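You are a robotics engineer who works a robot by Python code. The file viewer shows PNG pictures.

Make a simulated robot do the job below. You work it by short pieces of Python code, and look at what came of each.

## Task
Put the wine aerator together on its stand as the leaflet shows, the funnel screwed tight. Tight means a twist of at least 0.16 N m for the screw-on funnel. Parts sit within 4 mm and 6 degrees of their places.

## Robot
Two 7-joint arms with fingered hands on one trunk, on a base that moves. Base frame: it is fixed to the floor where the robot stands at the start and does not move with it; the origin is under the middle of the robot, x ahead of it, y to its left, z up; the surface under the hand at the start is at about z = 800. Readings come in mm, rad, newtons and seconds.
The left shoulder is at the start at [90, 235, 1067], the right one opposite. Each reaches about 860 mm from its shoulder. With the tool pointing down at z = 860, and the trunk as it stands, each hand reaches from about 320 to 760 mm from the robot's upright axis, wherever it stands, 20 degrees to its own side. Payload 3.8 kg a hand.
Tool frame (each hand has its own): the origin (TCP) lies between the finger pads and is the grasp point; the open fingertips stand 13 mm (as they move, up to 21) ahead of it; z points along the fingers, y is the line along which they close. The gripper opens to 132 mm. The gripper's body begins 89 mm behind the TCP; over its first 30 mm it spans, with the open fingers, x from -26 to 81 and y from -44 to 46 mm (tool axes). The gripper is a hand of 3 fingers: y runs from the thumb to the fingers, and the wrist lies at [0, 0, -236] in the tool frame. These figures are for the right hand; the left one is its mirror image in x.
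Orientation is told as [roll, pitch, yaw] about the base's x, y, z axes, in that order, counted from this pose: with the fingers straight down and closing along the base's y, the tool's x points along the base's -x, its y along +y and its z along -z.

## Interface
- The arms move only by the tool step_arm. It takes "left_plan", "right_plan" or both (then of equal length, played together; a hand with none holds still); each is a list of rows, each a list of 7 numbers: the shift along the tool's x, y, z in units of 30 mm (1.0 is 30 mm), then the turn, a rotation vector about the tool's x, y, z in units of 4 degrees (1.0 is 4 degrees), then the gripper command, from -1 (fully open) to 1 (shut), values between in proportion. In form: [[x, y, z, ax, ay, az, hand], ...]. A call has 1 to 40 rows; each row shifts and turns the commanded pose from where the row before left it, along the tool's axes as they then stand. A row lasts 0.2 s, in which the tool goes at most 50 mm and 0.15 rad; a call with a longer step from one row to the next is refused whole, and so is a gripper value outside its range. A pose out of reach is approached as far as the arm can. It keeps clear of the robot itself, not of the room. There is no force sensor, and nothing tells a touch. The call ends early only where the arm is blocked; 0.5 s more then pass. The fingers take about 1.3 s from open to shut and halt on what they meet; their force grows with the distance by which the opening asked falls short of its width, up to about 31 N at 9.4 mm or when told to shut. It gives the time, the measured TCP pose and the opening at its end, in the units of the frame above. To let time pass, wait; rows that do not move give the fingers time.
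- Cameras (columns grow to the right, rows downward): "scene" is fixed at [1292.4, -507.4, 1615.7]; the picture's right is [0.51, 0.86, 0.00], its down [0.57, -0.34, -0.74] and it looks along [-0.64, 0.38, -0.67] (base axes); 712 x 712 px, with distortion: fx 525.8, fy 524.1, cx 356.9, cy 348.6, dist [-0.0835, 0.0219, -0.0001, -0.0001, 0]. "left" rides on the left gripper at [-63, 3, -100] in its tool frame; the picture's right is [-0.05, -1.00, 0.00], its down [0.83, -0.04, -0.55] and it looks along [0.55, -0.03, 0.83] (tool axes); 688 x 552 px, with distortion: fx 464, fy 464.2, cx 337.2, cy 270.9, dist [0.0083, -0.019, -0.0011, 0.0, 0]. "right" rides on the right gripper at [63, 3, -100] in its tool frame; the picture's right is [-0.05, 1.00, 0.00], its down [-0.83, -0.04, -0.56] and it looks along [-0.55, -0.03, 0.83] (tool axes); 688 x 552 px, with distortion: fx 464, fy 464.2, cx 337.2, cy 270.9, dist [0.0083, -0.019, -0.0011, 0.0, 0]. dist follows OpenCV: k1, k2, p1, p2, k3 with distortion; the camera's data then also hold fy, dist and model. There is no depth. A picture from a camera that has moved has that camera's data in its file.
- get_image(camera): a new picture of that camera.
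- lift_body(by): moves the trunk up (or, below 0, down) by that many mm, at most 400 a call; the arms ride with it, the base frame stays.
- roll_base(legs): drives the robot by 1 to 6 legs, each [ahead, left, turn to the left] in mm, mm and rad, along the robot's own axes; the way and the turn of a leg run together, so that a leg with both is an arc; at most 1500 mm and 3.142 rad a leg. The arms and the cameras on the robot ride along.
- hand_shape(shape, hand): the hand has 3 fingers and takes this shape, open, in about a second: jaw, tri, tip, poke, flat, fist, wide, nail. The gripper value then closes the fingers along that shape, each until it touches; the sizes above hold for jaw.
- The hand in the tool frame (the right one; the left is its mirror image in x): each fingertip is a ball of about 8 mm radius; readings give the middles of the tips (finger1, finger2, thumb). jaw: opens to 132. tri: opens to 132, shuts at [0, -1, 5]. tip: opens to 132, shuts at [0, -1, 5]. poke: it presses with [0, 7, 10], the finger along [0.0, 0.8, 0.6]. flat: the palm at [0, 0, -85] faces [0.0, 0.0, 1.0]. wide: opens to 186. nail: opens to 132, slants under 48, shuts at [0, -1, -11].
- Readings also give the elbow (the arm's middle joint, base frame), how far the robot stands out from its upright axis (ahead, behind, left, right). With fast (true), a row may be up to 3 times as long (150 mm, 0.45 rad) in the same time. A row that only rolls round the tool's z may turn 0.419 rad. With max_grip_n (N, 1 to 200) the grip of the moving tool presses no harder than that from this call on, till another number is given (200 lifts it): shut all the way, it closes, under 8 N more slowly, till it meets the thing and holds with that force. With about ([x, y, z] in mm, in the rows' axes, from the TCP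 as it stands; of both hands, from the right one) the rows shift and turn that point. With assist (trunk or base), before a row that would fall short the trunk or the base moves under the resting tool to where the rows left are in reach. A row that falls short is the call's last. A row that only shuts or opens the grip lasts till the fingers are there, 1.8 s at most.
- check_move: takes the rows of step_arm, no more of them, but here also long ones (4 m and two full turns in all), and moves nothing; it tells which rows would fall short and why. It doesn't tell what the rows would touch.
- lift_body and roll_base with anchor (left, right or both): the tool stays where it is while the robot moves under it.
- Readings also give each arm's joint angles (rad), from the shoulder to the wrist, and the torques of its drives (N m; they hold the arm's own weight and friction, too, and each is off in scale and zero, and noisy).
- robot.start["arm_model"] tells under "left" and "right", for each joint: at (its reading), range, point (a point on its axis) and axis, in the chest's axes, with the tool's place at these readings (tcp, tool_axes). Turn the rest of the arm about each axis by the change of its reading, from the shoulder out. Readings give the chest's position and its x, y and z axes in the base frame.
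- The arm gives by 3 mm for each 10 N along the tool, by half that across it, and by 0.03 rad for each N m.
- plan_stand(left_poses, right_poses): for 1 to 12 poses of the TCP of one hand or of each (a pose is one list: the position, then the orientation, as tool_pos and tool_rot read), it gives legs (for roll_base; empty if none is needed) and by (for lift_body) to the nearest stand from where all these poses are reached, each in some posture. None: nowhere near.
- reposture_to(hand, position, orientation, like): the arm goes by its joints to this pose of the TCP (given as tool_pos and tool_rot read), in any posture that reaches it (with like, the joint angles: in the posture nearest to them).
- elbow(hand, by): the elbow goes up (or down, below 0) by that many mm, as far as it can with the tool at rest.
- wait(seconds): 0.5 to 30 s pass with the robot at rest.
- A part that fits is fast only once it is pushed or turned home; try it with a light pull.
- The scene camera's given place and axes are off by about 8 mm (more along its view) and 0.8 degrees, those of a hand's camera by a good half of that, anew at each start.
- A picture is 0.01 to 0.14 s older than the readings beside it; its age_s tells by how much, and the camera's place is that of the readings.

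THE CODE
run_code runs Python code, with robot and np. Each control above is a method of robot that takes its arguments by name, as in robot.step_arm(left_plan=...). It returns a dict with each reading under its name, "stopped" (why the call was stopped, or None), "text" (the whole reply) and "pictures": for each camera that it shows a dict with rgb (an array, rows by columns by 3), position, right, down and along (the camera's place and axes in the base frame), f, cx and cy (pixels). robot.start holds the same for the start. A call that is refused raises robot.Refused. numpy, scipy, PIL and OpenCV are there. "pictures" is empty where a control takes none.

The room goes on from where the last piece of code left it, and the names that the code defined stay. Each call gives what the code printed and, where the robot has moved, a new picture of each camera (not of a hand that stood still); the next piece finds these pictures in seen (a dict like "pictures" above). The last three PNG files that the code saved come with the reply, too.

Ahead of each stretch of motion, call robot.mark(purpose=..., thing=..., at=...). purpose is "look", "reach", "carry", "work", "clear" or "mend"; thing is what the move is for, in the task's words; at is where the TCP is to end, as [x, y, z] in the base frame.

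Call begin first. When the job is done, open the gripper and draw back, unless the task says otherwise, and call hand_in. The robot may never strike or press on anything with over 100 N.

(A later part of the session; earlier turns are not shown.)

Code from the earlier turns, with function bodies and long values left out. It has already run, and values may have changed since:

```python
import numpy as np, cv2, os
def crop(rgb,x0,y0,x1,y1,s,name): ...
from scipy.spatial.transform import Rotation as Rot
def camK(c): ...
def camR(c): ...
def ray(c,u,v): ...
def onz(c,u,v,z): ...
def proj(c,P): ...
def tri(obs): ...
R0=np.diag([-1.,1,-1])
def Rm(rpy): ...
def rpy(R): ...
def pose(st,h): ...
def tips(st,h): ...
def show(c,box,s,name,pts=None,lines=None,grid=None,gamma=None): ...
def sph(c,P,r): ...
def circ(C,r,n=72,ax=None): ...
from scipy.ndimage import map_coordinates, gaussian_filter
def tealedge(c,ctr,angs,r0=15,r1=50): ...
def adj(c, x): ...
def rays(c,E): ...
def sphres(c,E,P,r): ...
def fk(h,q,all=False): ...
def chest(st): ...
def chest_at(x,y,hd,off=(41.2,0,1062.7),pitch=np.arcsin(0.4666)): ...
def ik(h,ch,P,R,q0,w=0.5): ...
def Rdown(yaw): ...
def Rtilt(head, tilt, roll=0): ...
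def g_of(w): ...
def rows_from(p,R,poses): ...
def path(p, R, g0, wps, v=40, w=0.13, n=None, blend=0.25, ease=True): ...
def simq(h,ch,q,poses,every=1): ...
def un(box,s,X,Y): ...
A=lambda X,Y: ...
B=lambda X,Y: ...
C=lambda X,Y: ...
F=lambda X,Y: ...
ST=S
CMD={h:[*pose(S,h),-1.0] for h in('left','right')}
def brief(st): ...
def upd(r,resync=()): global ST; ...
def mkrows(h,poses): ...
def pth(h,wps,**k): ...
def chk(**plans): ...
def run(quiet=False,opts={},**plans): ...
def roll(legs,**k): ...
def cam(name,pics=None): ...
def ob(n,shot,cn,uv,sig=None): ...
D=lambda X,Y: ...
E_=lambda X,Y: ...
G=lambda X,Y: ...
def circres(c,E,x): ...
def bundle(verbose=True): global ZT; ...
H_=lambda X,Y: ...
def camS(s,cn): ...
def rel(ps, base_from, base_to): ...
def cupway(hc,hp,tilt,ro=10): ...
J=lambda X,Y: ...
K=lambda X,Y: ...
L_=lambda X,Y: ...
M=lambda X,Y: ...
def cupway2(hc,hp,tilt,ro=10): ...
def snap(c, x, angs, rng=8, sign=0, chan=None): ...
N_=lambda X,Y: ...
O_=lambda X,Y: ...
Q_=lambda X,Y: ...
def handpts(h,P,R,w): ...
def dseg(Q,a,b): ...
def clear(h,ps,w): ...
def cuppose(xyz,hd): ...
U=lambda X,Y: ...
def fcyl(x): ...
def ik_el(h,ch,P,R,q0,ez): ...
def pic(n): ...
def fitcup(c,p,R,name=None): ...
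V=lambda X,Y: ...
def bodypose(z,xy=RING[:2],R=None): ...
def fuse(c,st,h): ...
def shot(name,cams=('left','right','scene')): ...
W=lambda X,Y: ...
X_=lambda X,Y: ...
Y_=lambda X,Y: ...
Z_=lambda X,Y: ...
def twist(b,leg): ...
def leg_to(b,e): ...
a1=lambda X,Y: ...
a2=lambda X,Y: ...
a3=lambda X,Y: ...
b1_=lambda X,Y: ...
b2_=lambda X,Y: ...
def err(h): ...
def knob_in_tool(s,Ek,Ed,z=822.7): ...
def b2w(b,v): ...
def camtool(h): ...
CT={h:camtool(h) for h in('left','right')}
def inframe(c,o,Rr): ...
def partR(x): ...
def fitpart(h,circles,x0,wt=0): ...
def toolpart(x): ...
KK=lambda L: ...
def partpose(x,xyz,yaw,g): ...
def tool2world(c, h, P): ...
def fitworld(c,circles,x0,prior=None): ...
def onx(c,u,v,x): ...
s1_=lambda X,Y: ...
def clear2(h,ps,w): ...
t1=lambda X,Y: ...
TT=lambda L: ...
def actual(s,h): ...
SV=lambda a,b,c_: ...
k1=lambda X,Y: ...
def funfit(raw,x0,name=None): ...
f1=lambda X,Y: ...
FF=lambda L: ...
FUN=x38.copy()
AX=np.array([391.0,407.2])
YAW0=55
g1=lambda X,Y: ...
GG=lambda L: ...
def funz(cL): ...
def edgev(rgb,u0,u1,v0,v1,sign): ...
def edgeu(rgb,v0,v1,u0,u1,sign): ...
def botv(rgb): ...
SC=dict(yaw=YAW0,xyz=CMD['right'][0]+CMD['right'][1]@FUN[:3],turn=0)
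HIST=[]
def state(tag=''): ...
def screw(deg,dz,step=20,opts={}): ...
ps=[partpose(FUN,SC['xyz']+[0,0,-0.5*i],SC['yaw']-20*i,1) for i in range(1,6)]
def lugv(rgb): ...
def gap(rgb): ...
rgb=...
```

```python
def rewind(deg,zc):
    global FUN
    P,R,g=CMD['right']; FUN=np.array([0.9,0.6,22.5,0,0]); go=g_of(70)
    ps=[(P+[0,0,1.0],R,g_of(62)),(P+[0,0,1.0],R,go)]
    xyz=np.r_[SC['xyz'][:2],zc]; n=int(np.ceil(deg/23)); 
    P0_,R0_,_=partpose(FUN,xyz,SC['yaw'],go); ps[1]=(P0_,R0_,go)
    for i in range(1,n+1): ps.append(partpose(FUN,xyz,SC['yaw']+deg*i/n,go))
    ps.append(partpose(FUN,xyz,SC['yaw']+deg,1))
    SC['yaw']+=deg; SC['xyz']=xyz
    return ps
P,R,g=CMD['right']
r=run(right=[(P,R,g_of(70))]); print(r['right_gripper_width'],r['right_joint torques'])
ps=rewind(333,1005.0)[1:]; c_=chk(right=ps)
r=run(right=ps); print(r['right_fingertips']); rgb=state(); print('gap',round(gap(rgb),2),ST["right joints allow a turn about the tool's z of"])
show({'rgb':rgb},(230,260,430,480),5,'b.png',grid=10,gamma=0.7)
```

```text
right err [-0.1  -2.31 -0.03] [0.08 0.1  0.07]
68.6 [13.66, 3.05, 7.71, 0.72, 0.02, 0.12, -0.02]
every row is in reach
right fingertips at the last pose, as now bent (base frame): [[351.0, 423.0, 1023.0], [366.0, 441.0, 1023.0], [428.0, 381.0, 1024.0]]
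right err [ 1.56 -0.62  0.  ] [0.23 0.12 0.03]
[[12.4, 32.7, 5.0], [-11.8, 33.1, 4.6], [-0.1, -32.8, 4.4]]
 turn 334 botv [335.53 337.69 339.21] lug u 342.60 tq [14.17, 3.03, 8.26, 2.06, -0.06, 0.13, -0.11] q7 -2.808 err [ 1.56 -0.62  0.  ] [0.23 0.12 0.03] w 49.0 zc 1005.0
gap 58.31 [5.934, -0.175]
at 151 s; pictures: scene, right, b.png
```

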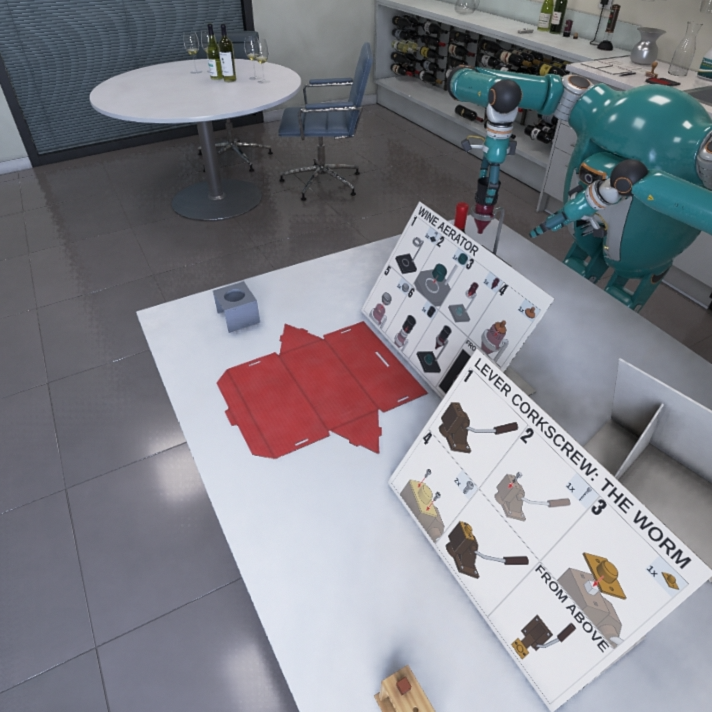

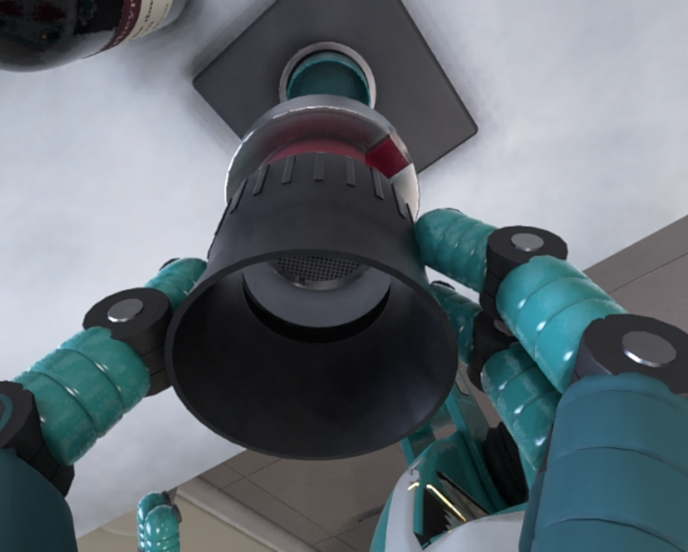

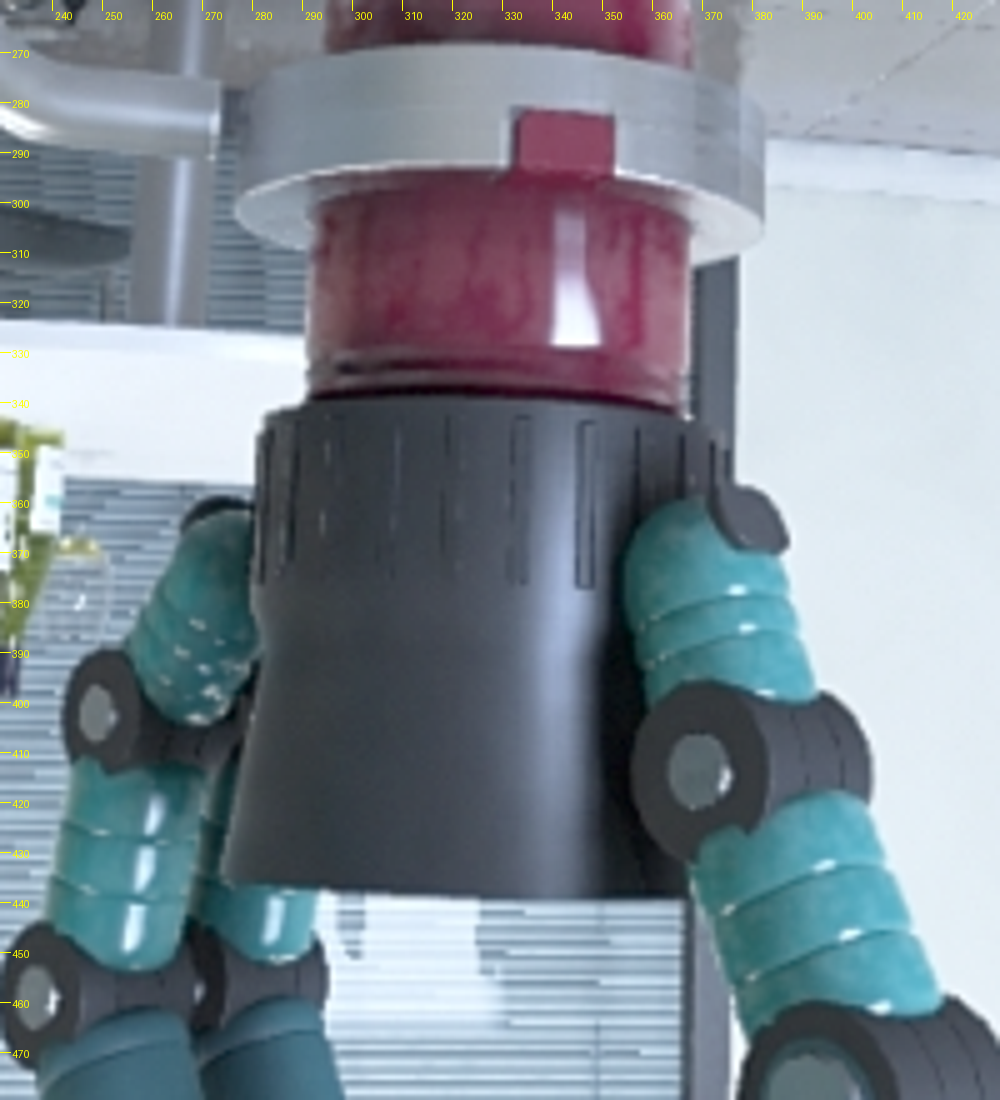

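```python
def ribphase(raw):
    c=dict(CT['right']); c2=inframe(c,FUN[:3],R0); th=np.arange(-50,50,0.25); prof=0
    for z in np.arange(5,15,1.0):
        uv=proj(c2,np.c_[28.2*np.cos(np.radians(180+th)),28.2*np.sin(np.radians(180+th)),np.full(len(th),z)])
        prof=prof+map_coordinates(raw['rgb'].astype(float).mean(2),[uv[:,1],uv[:,0]],order=1)
    hp=np.abs(np.gradient(gaussian_filter(prof,1.5))); hp=hp-gaussian_filter(hp,30)
    return np.degrees(np.angle(np.sum(hp*np.hanning(len(th))*np.exp(1j*np.radians(th)*24))))/24
ph0=ribphase(pic('right')); print('rib',ph0); G0=gap(HIST[-1][4]); T0=SC['turn']; LU0=HIST[-1][2]
for k in range(5):
    screw(66.5,0.6+(0.6 if k==0 else 0),step=22.2,opts=dict(max_grip_n=5) if k==0 else {}); rgb=state(); ph=ribphase(pic('right')); gp=gap(rgb)
    dph=(ph-ph0+7.5)%15-7.5; print('   gap %.2f expected %.2f rib shift %.1f'%(gp,G0-(SC['turn']-T0)*5.2/334,dph))
    if abs(ST['right_joint torques'][6])>0.17 or abs(HIST[-1][2]-LU0)>2 or ST['stopped'] or abs(dph)>2 or gp-(G0-(SC['turn']-T0)*5.2/334)>0.8: break
show({'rgb':rgb},(230,260,430,480),5,'b.png',grid=10,gamma=0.7); print(ST["right joints allow a turn about the tool's z of"])
```

```text
rib -4.908122739781047
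 turn 400.5 botv [335.98 336.84 337.97] lug u 342.51 tq [13.66, 4.1, 7.64, 1.43, 0.01, 0.18, 0.01] q7 -1.656 err [-0.57 -0.56 -0.9 ] [ 0.24  0.01 -0.05] w 49.9 zc 1003.8
   gap 57.23 expected 57.27 rib shift 1.7
 turn 467.0 botv [335.85 336.39 337.06] lug u 342.78 tq [13.62, 3.79, 7.81, 2.31, 0.08, 0.27, 0.02] q7 -0.506 err [-0.6  -1.34  0.1 ] [ 0.03 -0.17 -0.24] w 50.0 zc 1003.2
   gap 56.32 expected 56.24 rib shift 1.9
 turn 533.5 botv [333.72 334.76 334.98] lug u 342.79 tq [14.48, 2.23, 7.71, 1.34, 0.1, 0.71, 0.03] q7 0.653 err [ 0.36 -0.53  1.  ] [ 0.05  0.24 -0.49] w 50.0 zc 1002.6
   gap 55.57 expected 55.20 rib shift 2.6
[2.443, -3.665]
at 154 s; pictures: scene, right, b.png
```

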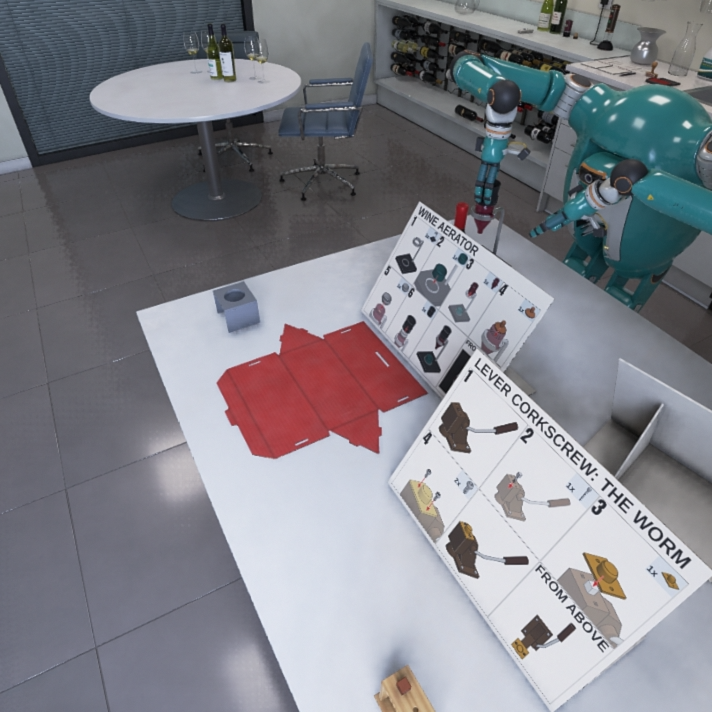

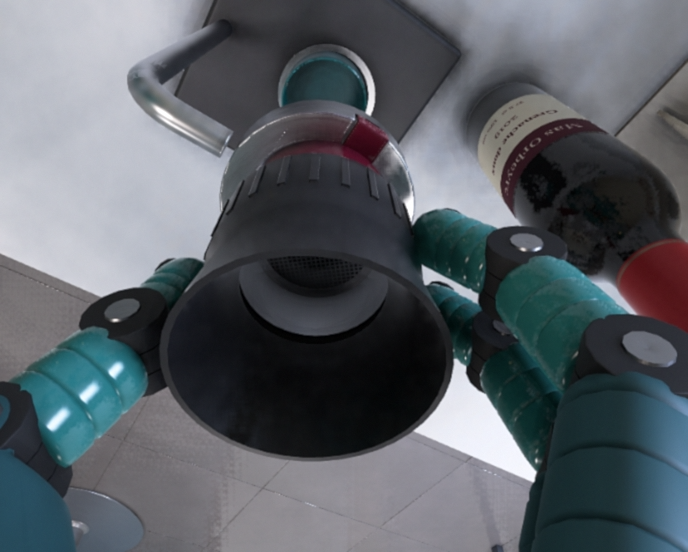

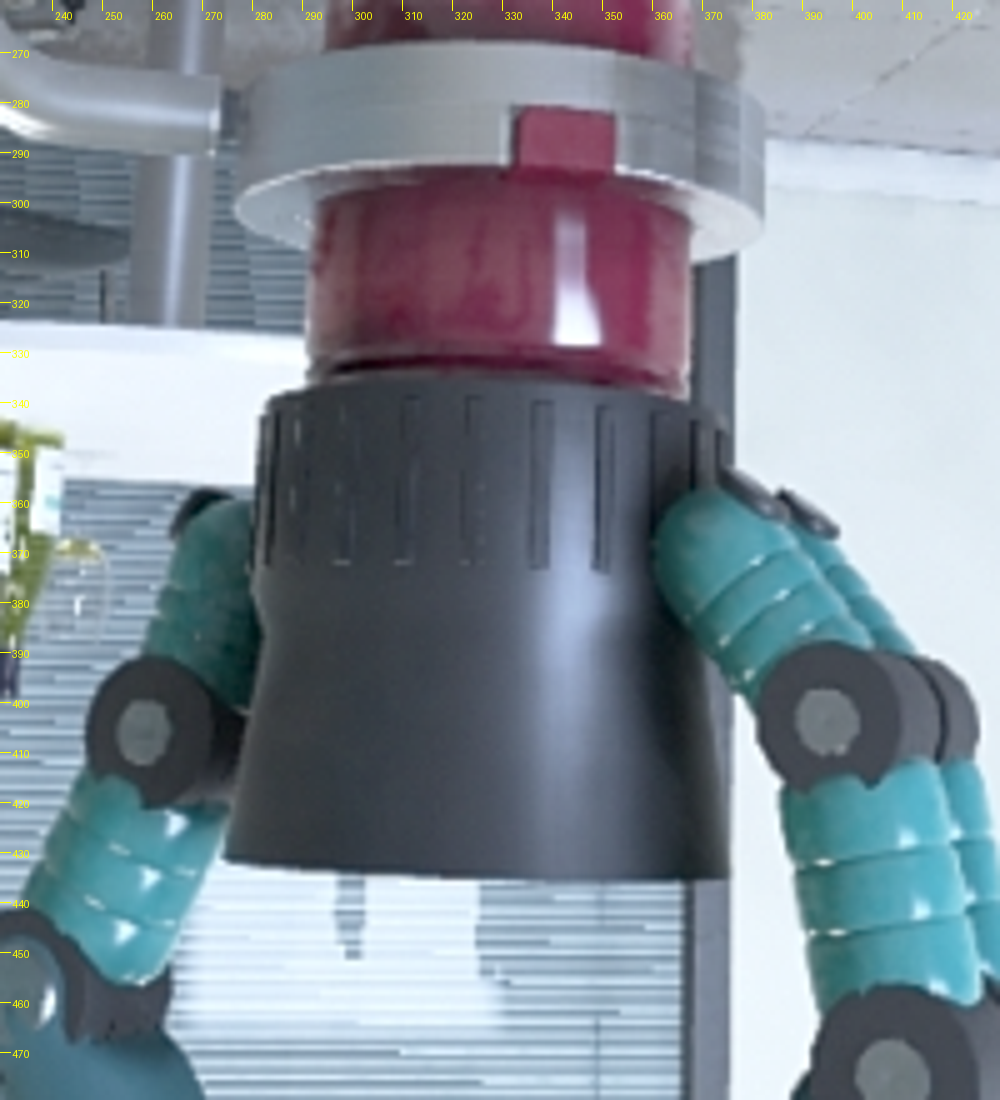

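```python
php=ph
for k in range(2):
    screw(66.5,0.55,step=22.2); rgb=state(); ph=ribphase(pic('right')); gp=gap(rgb)
    dph=(ph-php+7.5)%15-7.5; php=ph; print('   gap %.2f expected %.2f rib shift %.1f'%(gp,G0-(SC['turn']-T0)*5.2/334,dph))
    if abs(ST['right_joint torques'][6])>0.17 or abs(HIST[-1][2]-LU0)>2 or ST['stopped'] or abs(dph)>2.5 or gp-(G0-(SC['turn']-T0)*5.2/334)>1.0: break
show({'rgb':rgb},(230,260,430,480),5,'b.png',grid=10,gamma=0.7); print(ST["right joints allow a turn about the tool's z of"])
```

```text
turn 600.0 botv [334.39 334.73 335.25] lug u 343.51 tq [14.63, 1.84, 8.3, 1.43, 0.12, 0.73, 0.0] q7 1.794 err [-0.48 -0.53  0.15] [ 0.2   0.21 -0.29] w 50.2 zc 1002.0
   gap 54.43 expected 54.17 rib shift -1.0
 turn 666.5 botv [333.48 333.51 334.19] lug u 342.46 tq [14.44, 2.49, 7.64, 0.64, -0.07, 0.39, -0.01] q7 2.937 err [ 0.25 -1.54  0.5 ] [ 0.3   0.07 -0.31] w 49.8 zc 1001.5
   gap 52.79 expected 53.13 rib shift -1.0
[0.0, -5.934]
at 156 s; pictures: scene, right, b.png
```

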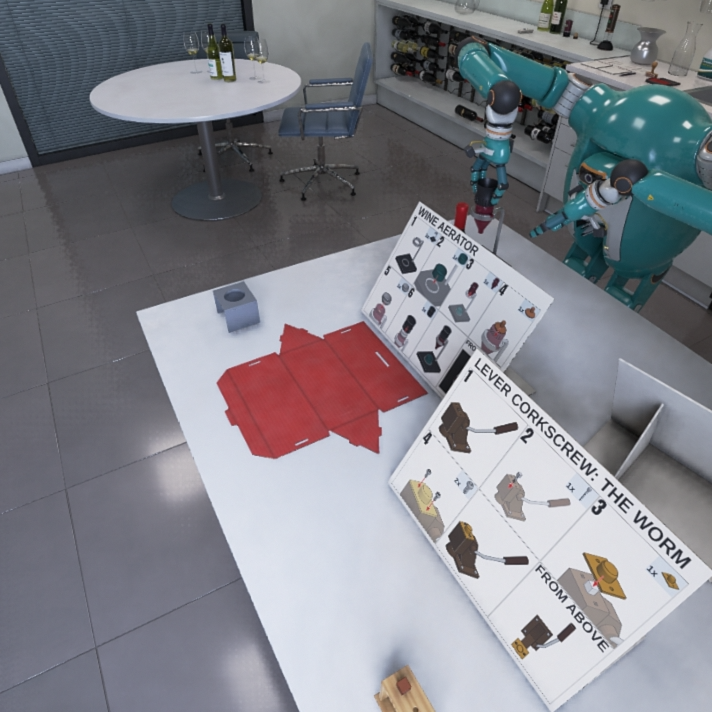

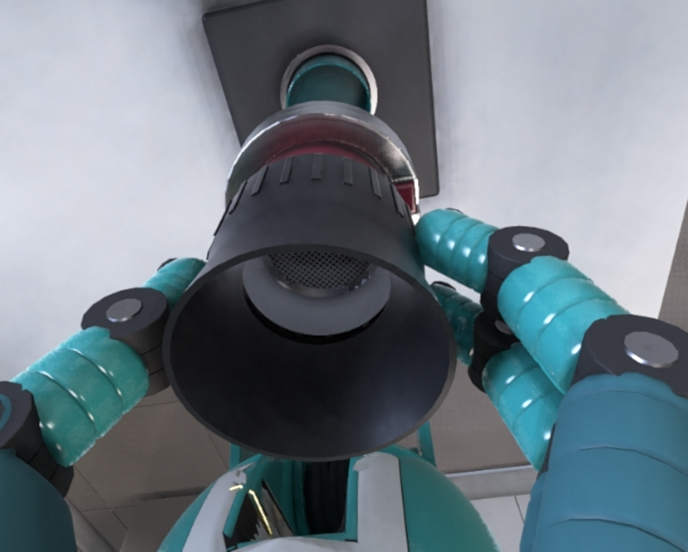

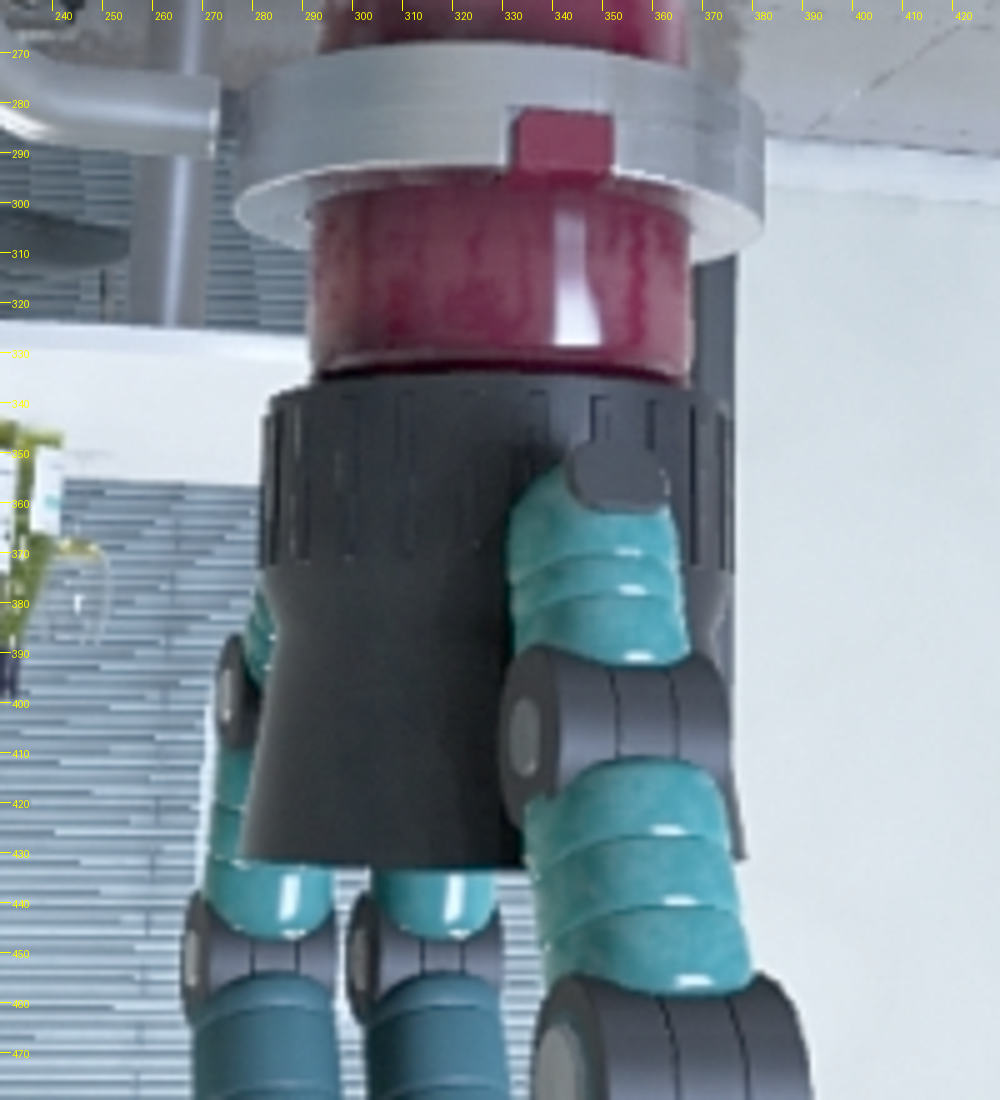

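```python
P,R,g=CMD['right']
r=run(right=[(P,R,g_of(70))])
SC['xyz']=SC['xyz']+[0,0.6,0]
ps=rewind(332,1002.2)[1:]
r=run(right=ps,opts=dict(max_grip_n=5)); print(r['right_fingertips']); rgb=state(); G0=gap(rgb); T0=SC['turn']; LU0=HIST[-1][2]; php=ribphase(pic('right')); print('gap',G0,ST["right joints allow a turn about the tool's z of"])
for k in range(7):
    screw(44,0.38+(0.5 if k==0 else 0),step=22.2); rgb=state(); ph=ribphase(pic('right')); gp=gap(rgb)
    dph=(ph-php+7.5)%15-7.5; php=ph; print('   gap %.2f expected %.2f rib shift %.1f'%(gp,G0-(SC['turn']-T0)*5.2/334,dph))
    if abs(ST['right_joint torques'][6])>0.15 or abs(HIST[-1][2]-LU0)>2 or ST['stopped'] or abs(dph)>2.5 or gp-(G0-(SC['turn']-T0)*5.2/334)>0.9: break
show({'rgb':rgb},(230,260,430,480),5,'b.png',grid=10,gamma=0.7); print(ST["right joints allow a turn about the tool's z of"])
```

```text
right err [ 0.25 -2.04  0.5 ] [ 0.13  0.1  -0.14]
right err [ 0.26 -1.71 -1.1 ] [-0.01 -0.21 -0.27]
[[11.6, 34.5, 5.2], [-11.9, 32.7, 5.1], [0.1, -34.9, 3.8]]
 turn 666.5 botv [333.2  333.58 334.53] lug u 342.24 tq [14.29, 3.1, 8.45, 1.98, -0.08, 0.12, -0.01] q7 -2.793 err [ 0.26 -1.71 -1.1 ] [-0.01 -0.21 -0.27] w 50.5 zc 1002.2
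gap 53.333626286407764 [5.934, -0.175]
 turn 710.5 botv [331.66 333.04 333.93] lug u 342.40 tq [13.54, 4.06, 8.28, 1.92, 0.02, 0.04, -0.05] q7 -2.03 err [-0.51 -2.   -1.32] [ 0.03 -0.17 -0.39] w 50.3 zc 1001.3
   gap 52.78 expected 52.65 rib shift 1.2
 turn 754.5 botv [330.59 331.51 332.07] lug u 342.34 tq [14.71, 3.49, 8.13, 1.92, 0.5, 0.38, 0.07] q7 -1.271 err [ 0.98 -0.84 -0.34] [-0.25  0.04  0.01] w 50.3 zc 1000.9
   gap 52.17 expected 51.96 rib shift 0.7
 turn 798.5 botv [330.44 330.69 331.97] lug u 342.59 tq [14.81, 2.89, 8.51, 2.56, 0.4, 0.59, 0.01] q7 -0.501 err [ 0.39 -0.74 -0.26] [-0.22  0.25 -0.4 ] w 50.7 zc 1000.6
   gap 51.85 expected 51.28 rib shift 0.6
 turn 842.5 botv [329.98 330.37 331.72] lug u 342.56 tq [14.31, 2.47, 8.47, 1.86, 0.37, 0.72, -0.02] q7 0.255 err [ 0.37 -0.21  0.12] [ 0.04  0.18 -0.23] w 50.7 zc 1000.2
   gap 52.04 expected 50.59 rib shift -0.3
[2.793, -3.142]
at 166 s; pictures: scene, right, b.png
```

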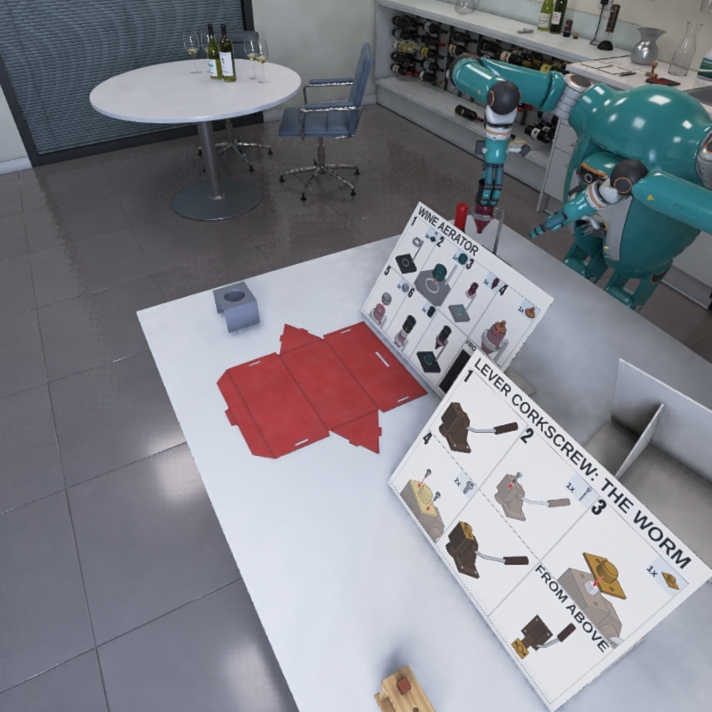

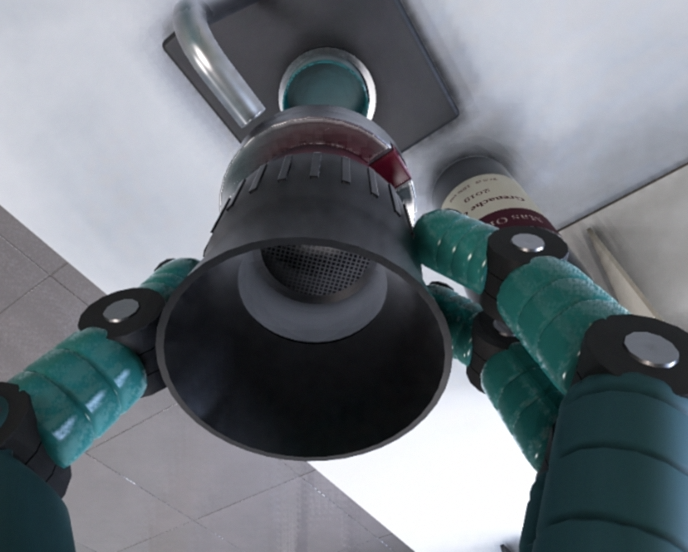

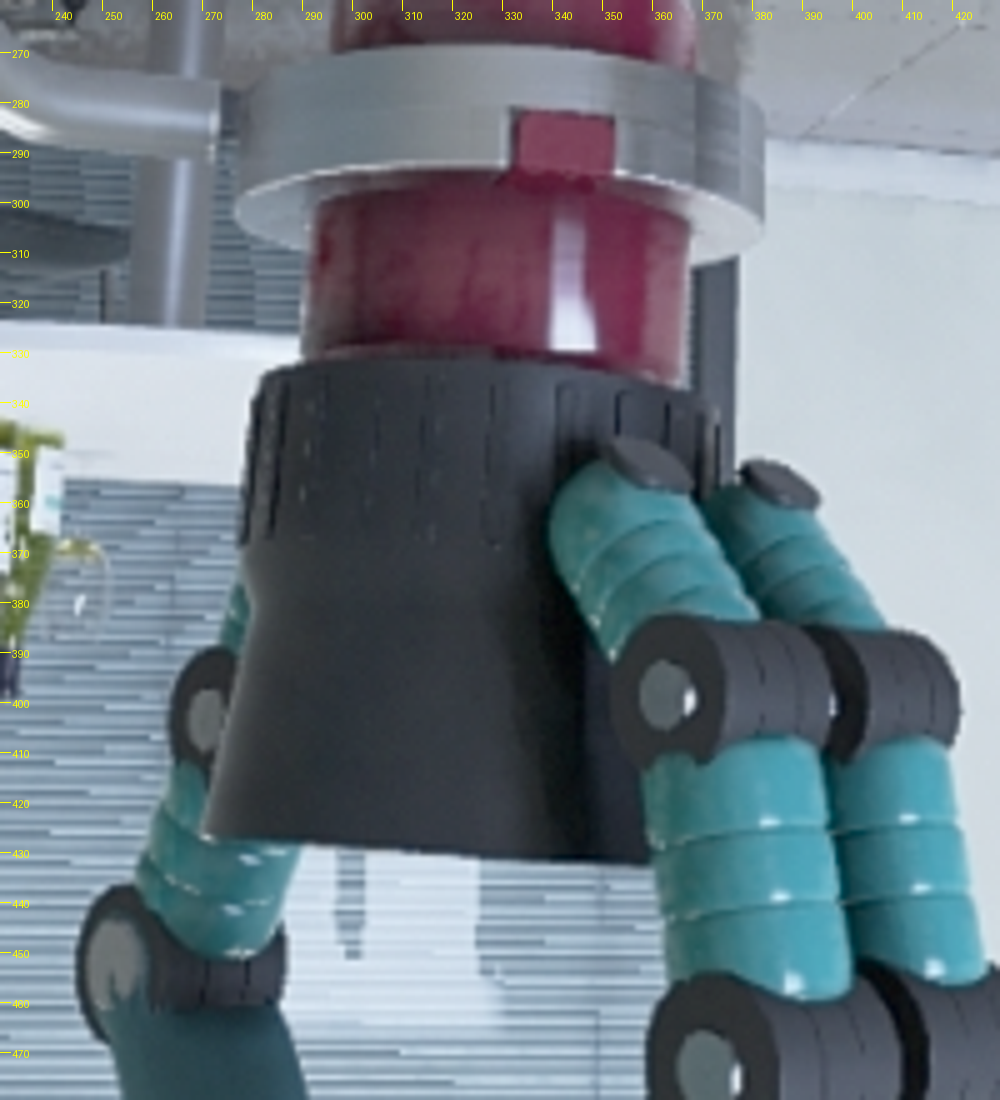

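```python
import inspect
print(SC, FUN)
rgb=state()
show({'rgb':rgb},(230,260,430,480),5,'b.png',grid=10,gamma=0.7)
from PIL import Image
Image.fromarray(pic('right')['rgb'] if isinstance(pic('right'),dict) else pic('right')).save('r.png')
print(ST.keys())
```

```text
{'yaw': -122.5, 'xyz': array([ 391.62,  408.24, 1000.18]), 'turn': 842.5} [ 0.9  0.6 22.5  0.   0. ]
 turn 842.5 botv [329.99 330.48 331.71] lug u 342.55 tq [14.31, 2.47, 8.47, 1.86, 0.37, 0.72, -0.02] q7 0.255 err [ 0.37 -0.21  0.12] [ 0.04  0.18 -0.23] w 50.7 zc 1000.2
dict_keys(['stopped', 'text', 'clock', 'left_tool_pos', 'left_tool_rot', 'left_gripper_width', 'left_shape', 'left_fingertips', 'left_joint angles', 'left_joint torques', 'left_elbow', 'right_tool_pos', 'right_tool_rot', 'right_gripper_width', 'right_shape', 'right_fingertips', 'right_joint angles', 'right_joint torques', 'right_elbow', "right joints allow a turn about the tool's z of", 'trunk travel left (down, up)', 'robot x, y, heading', 'stands out', 'chest position', 'chest axes', 'pictures'])
at 166 s; pictures: b.png, r.png
```

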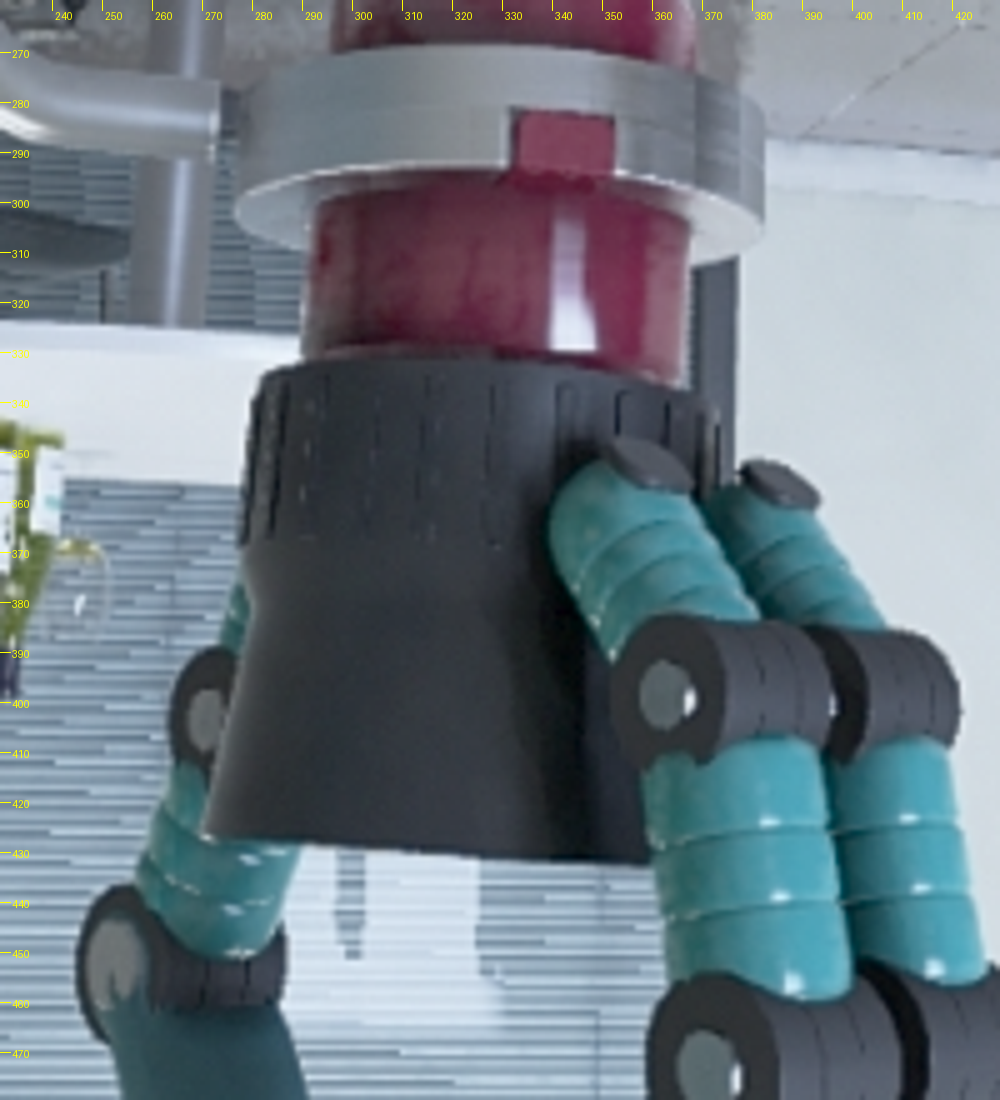

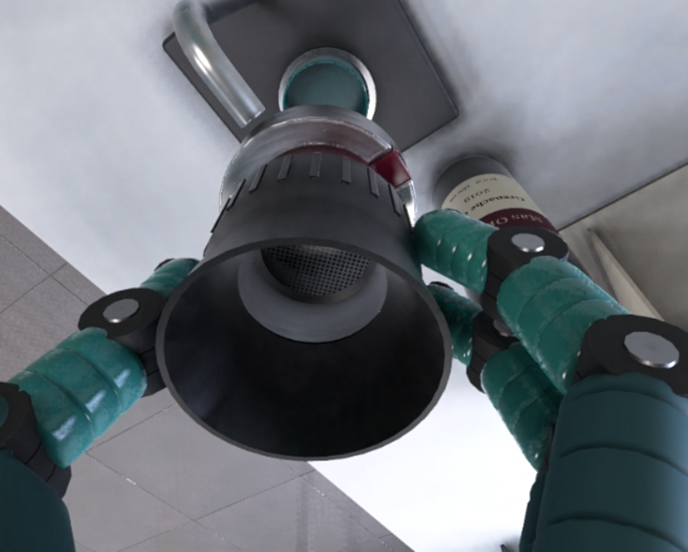

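```python
def screw2(deg,d,step=22.2,opts={}):
    n=int(np.ceil(abs(deg)/step)); ps=[]; d=np.array(d,float)
    for i in range(1,n+1): ps.append(partpose(FUN,SC['xyz']+d*i/n,SC['yaw']-deg*i/n,1))
    r=run(right=ps,quiet=True,opts=opts); SC['yaw']-=deg; SC['xyz']=SC['xyz']+d; SC['turn']+=deg; return r
robot.mark(purpose='work',thing='funnel',at=[float(v) for v in CMD['right'][0]])
rp0=ribphase(pic('right')); print(rp0)
screw2(37,[0,-1.1,-0.3])
rgb=state(); rr=pic('right'); print('gap',gap(rgb),'rib',ribphase(rr),'shift',(ribphase(rr)-rp0+7.5)%15-7.5)
show({'rgb':rgb},(230,260,430,480),5,'b.png',grid=10,gamma=0.7)
```

```text
-3.068046939996925
 turn 879.5 botv [329.14 329.77 331.08] lug u 342.80 tq [14.6, 3.13, 8.04, 1.15, 0.21, 0.64, -0.04] q7 0.892 err [0.13 0.31 0.32] [ 0.34  0.25 -0.3 ] w 50.7 zc 999.9
gap 50.87701770453856 rib -2.3761654120935662 shift 0.6918815279033588
at 167 s; pictures: scene, right, b.png
```

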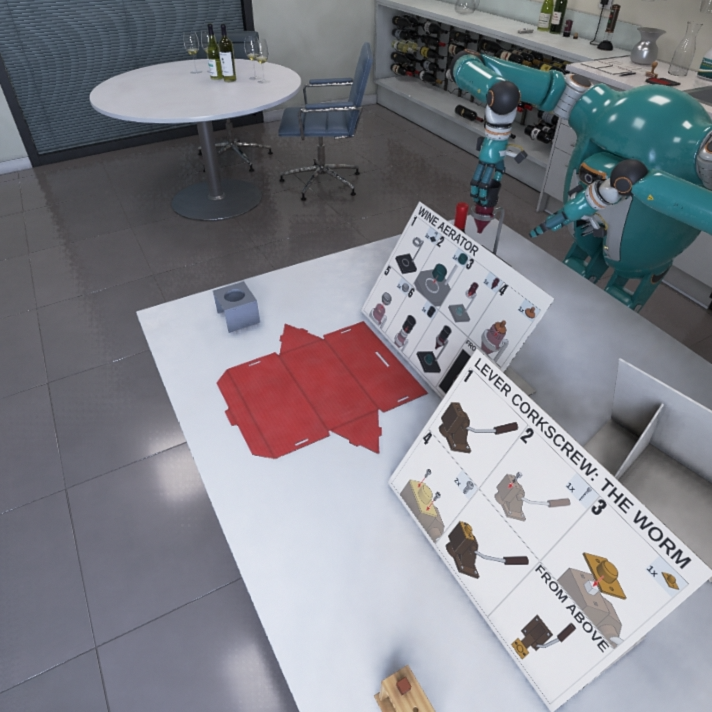

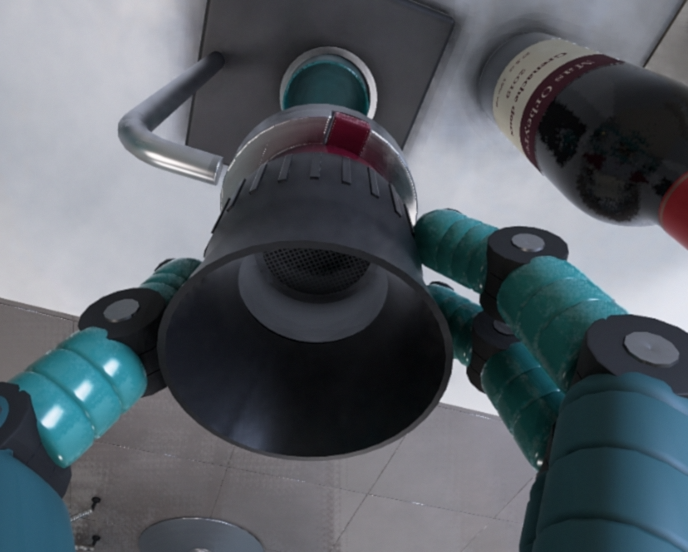

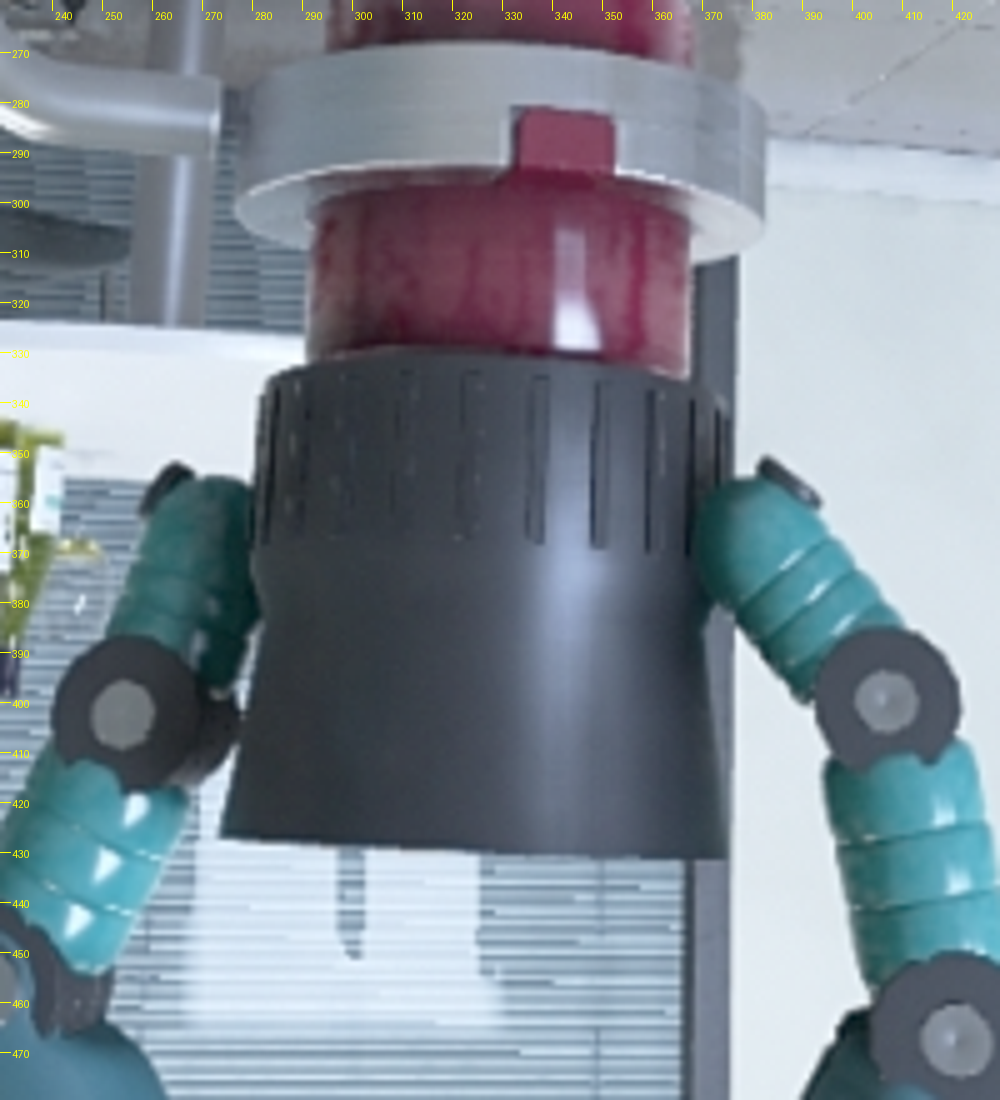

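```python
rp=ribphase(pic('right'))
for k in range(3):
    screw2(37,[0,-0.3 if k==0 else 0,-0.32])
    rgb=state(); rr=pic('right'); r1=ribphase(rr); sh=(r1-rp+7.5)%15-7.5; rp=r1
    print('gap',gap(rgb),'rib',r1,'shift',sh)
    if abs(sh)>1.8 or abs(ST['right_joint torques'][6])>0.12 or abs(HIST[-1][2]-342.7)>1.2: print('break'); break
show({'rgb':rgb},(230,260,430,480),5,'b.png',grid=10,gamma=0.7)
```

```text
turn 916.5 botv [330.3  330.47 331.23] lug u 343.34 tq [14.35, 1.79, 8.42, 0.27, -0.26, 0.59, 0.04] q7 1.532 err [0.17 0.13 0.34] [-0.09 -0.09 -0.21] w 50.7 zc 999.6
gap 50.04707178649005 rib -2.5143523698525763 shift -0.17076359558437915
 turn 953.5 botv [330.18 330.13 330.26] lug u 343.03 tq [14.47, 1.88, 8.19, 0.23, -0.05, 0.64, 0.06] q7 2.166 err [ 0.93 -1.42  0.66] [ 0.25  0.04 -0.28] w 50.7 zc 999.2
gap 49.03446168079222 rib -3.4229748055120663 shift -0.9086224356594901
 turn 990.5 botv [330.19 330.51 330.49] lug u 342.40 tq [14.77, 1.74, 8.14, 0.26, 0.03, 0.38, -0.03] q7 2.803 err [ 0.67 -0.44 -1.62] [ 0.17 -0.23 -0.35] w 50.2 zc 998.9
gap 48.3056341662342 rib -4.727239290966775 shift -1.3042644854547092
at 169 s; pictures: scene, right, b.png
```

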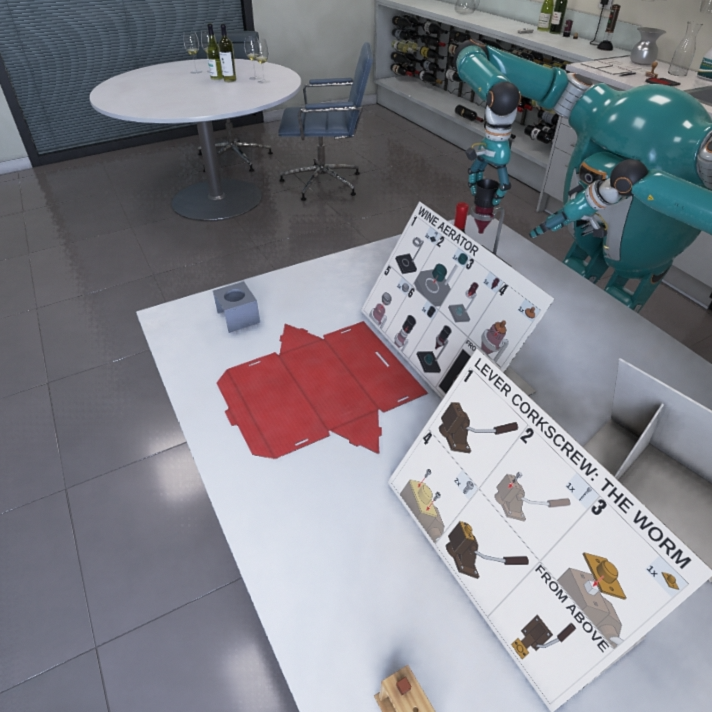

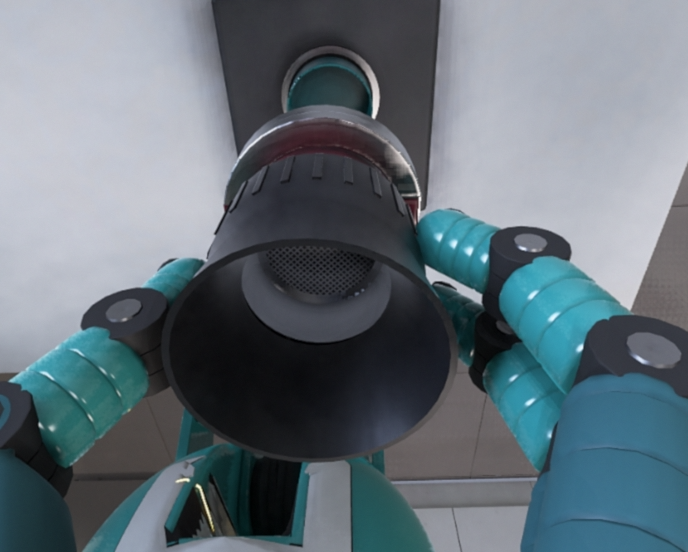

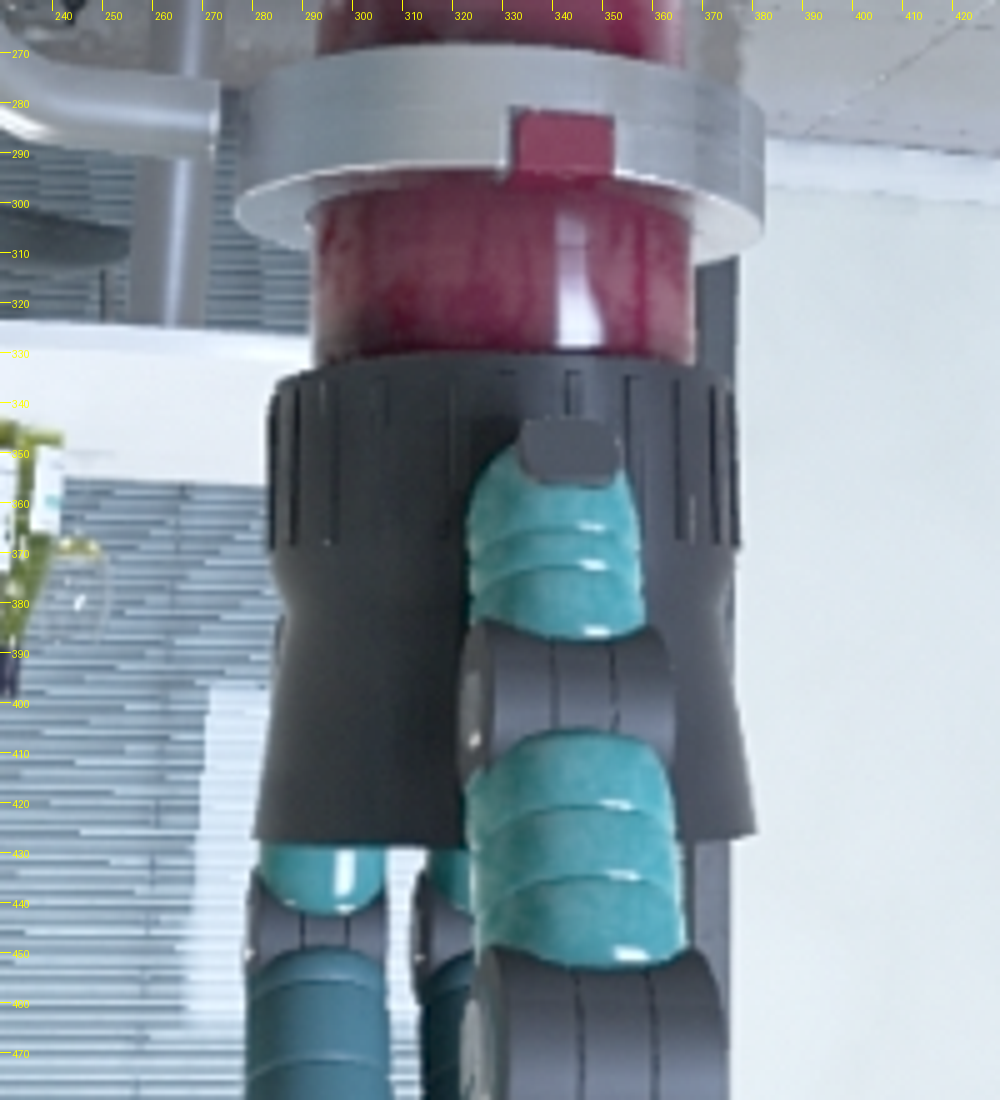

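```python
P,R,g=CMD['right']
SC['xyz'][:2]=[391.3,407.1]
run(right=[(P,R,g_of(70))],quiet=True)
ps=rewind(280,999.2)[1:]
run(right=ps,opts=dict(max_grip_n=5))
rgb=state(); rr=pic('right'); rp=ribphase(rr); print('gap',gap(rgb),'rib',rp)
show({'rgb':rgb},(230,260,430,480),5,'b.png',grid=10,gamma=0.7)
```

```text
right err [ 0.01 -1.76 -0.5 ] [ 0.21  0.15 -0.22]
 turn 990.5 botv [328.6  329.1  329.81] lug u 342.60 tq [14.8, 3.29, 8.77, 1.75, -0.09, 0.13, -0.03] q7 -2.037 err [ 0.01 -1.76 -0.5 ] [ 0.21  0.15 -0.22] w 51.5 zc 999.2
gap 49.124220954853286 rib -0.951979588934639
at 175 s; pictures: scene, right, b.png
```

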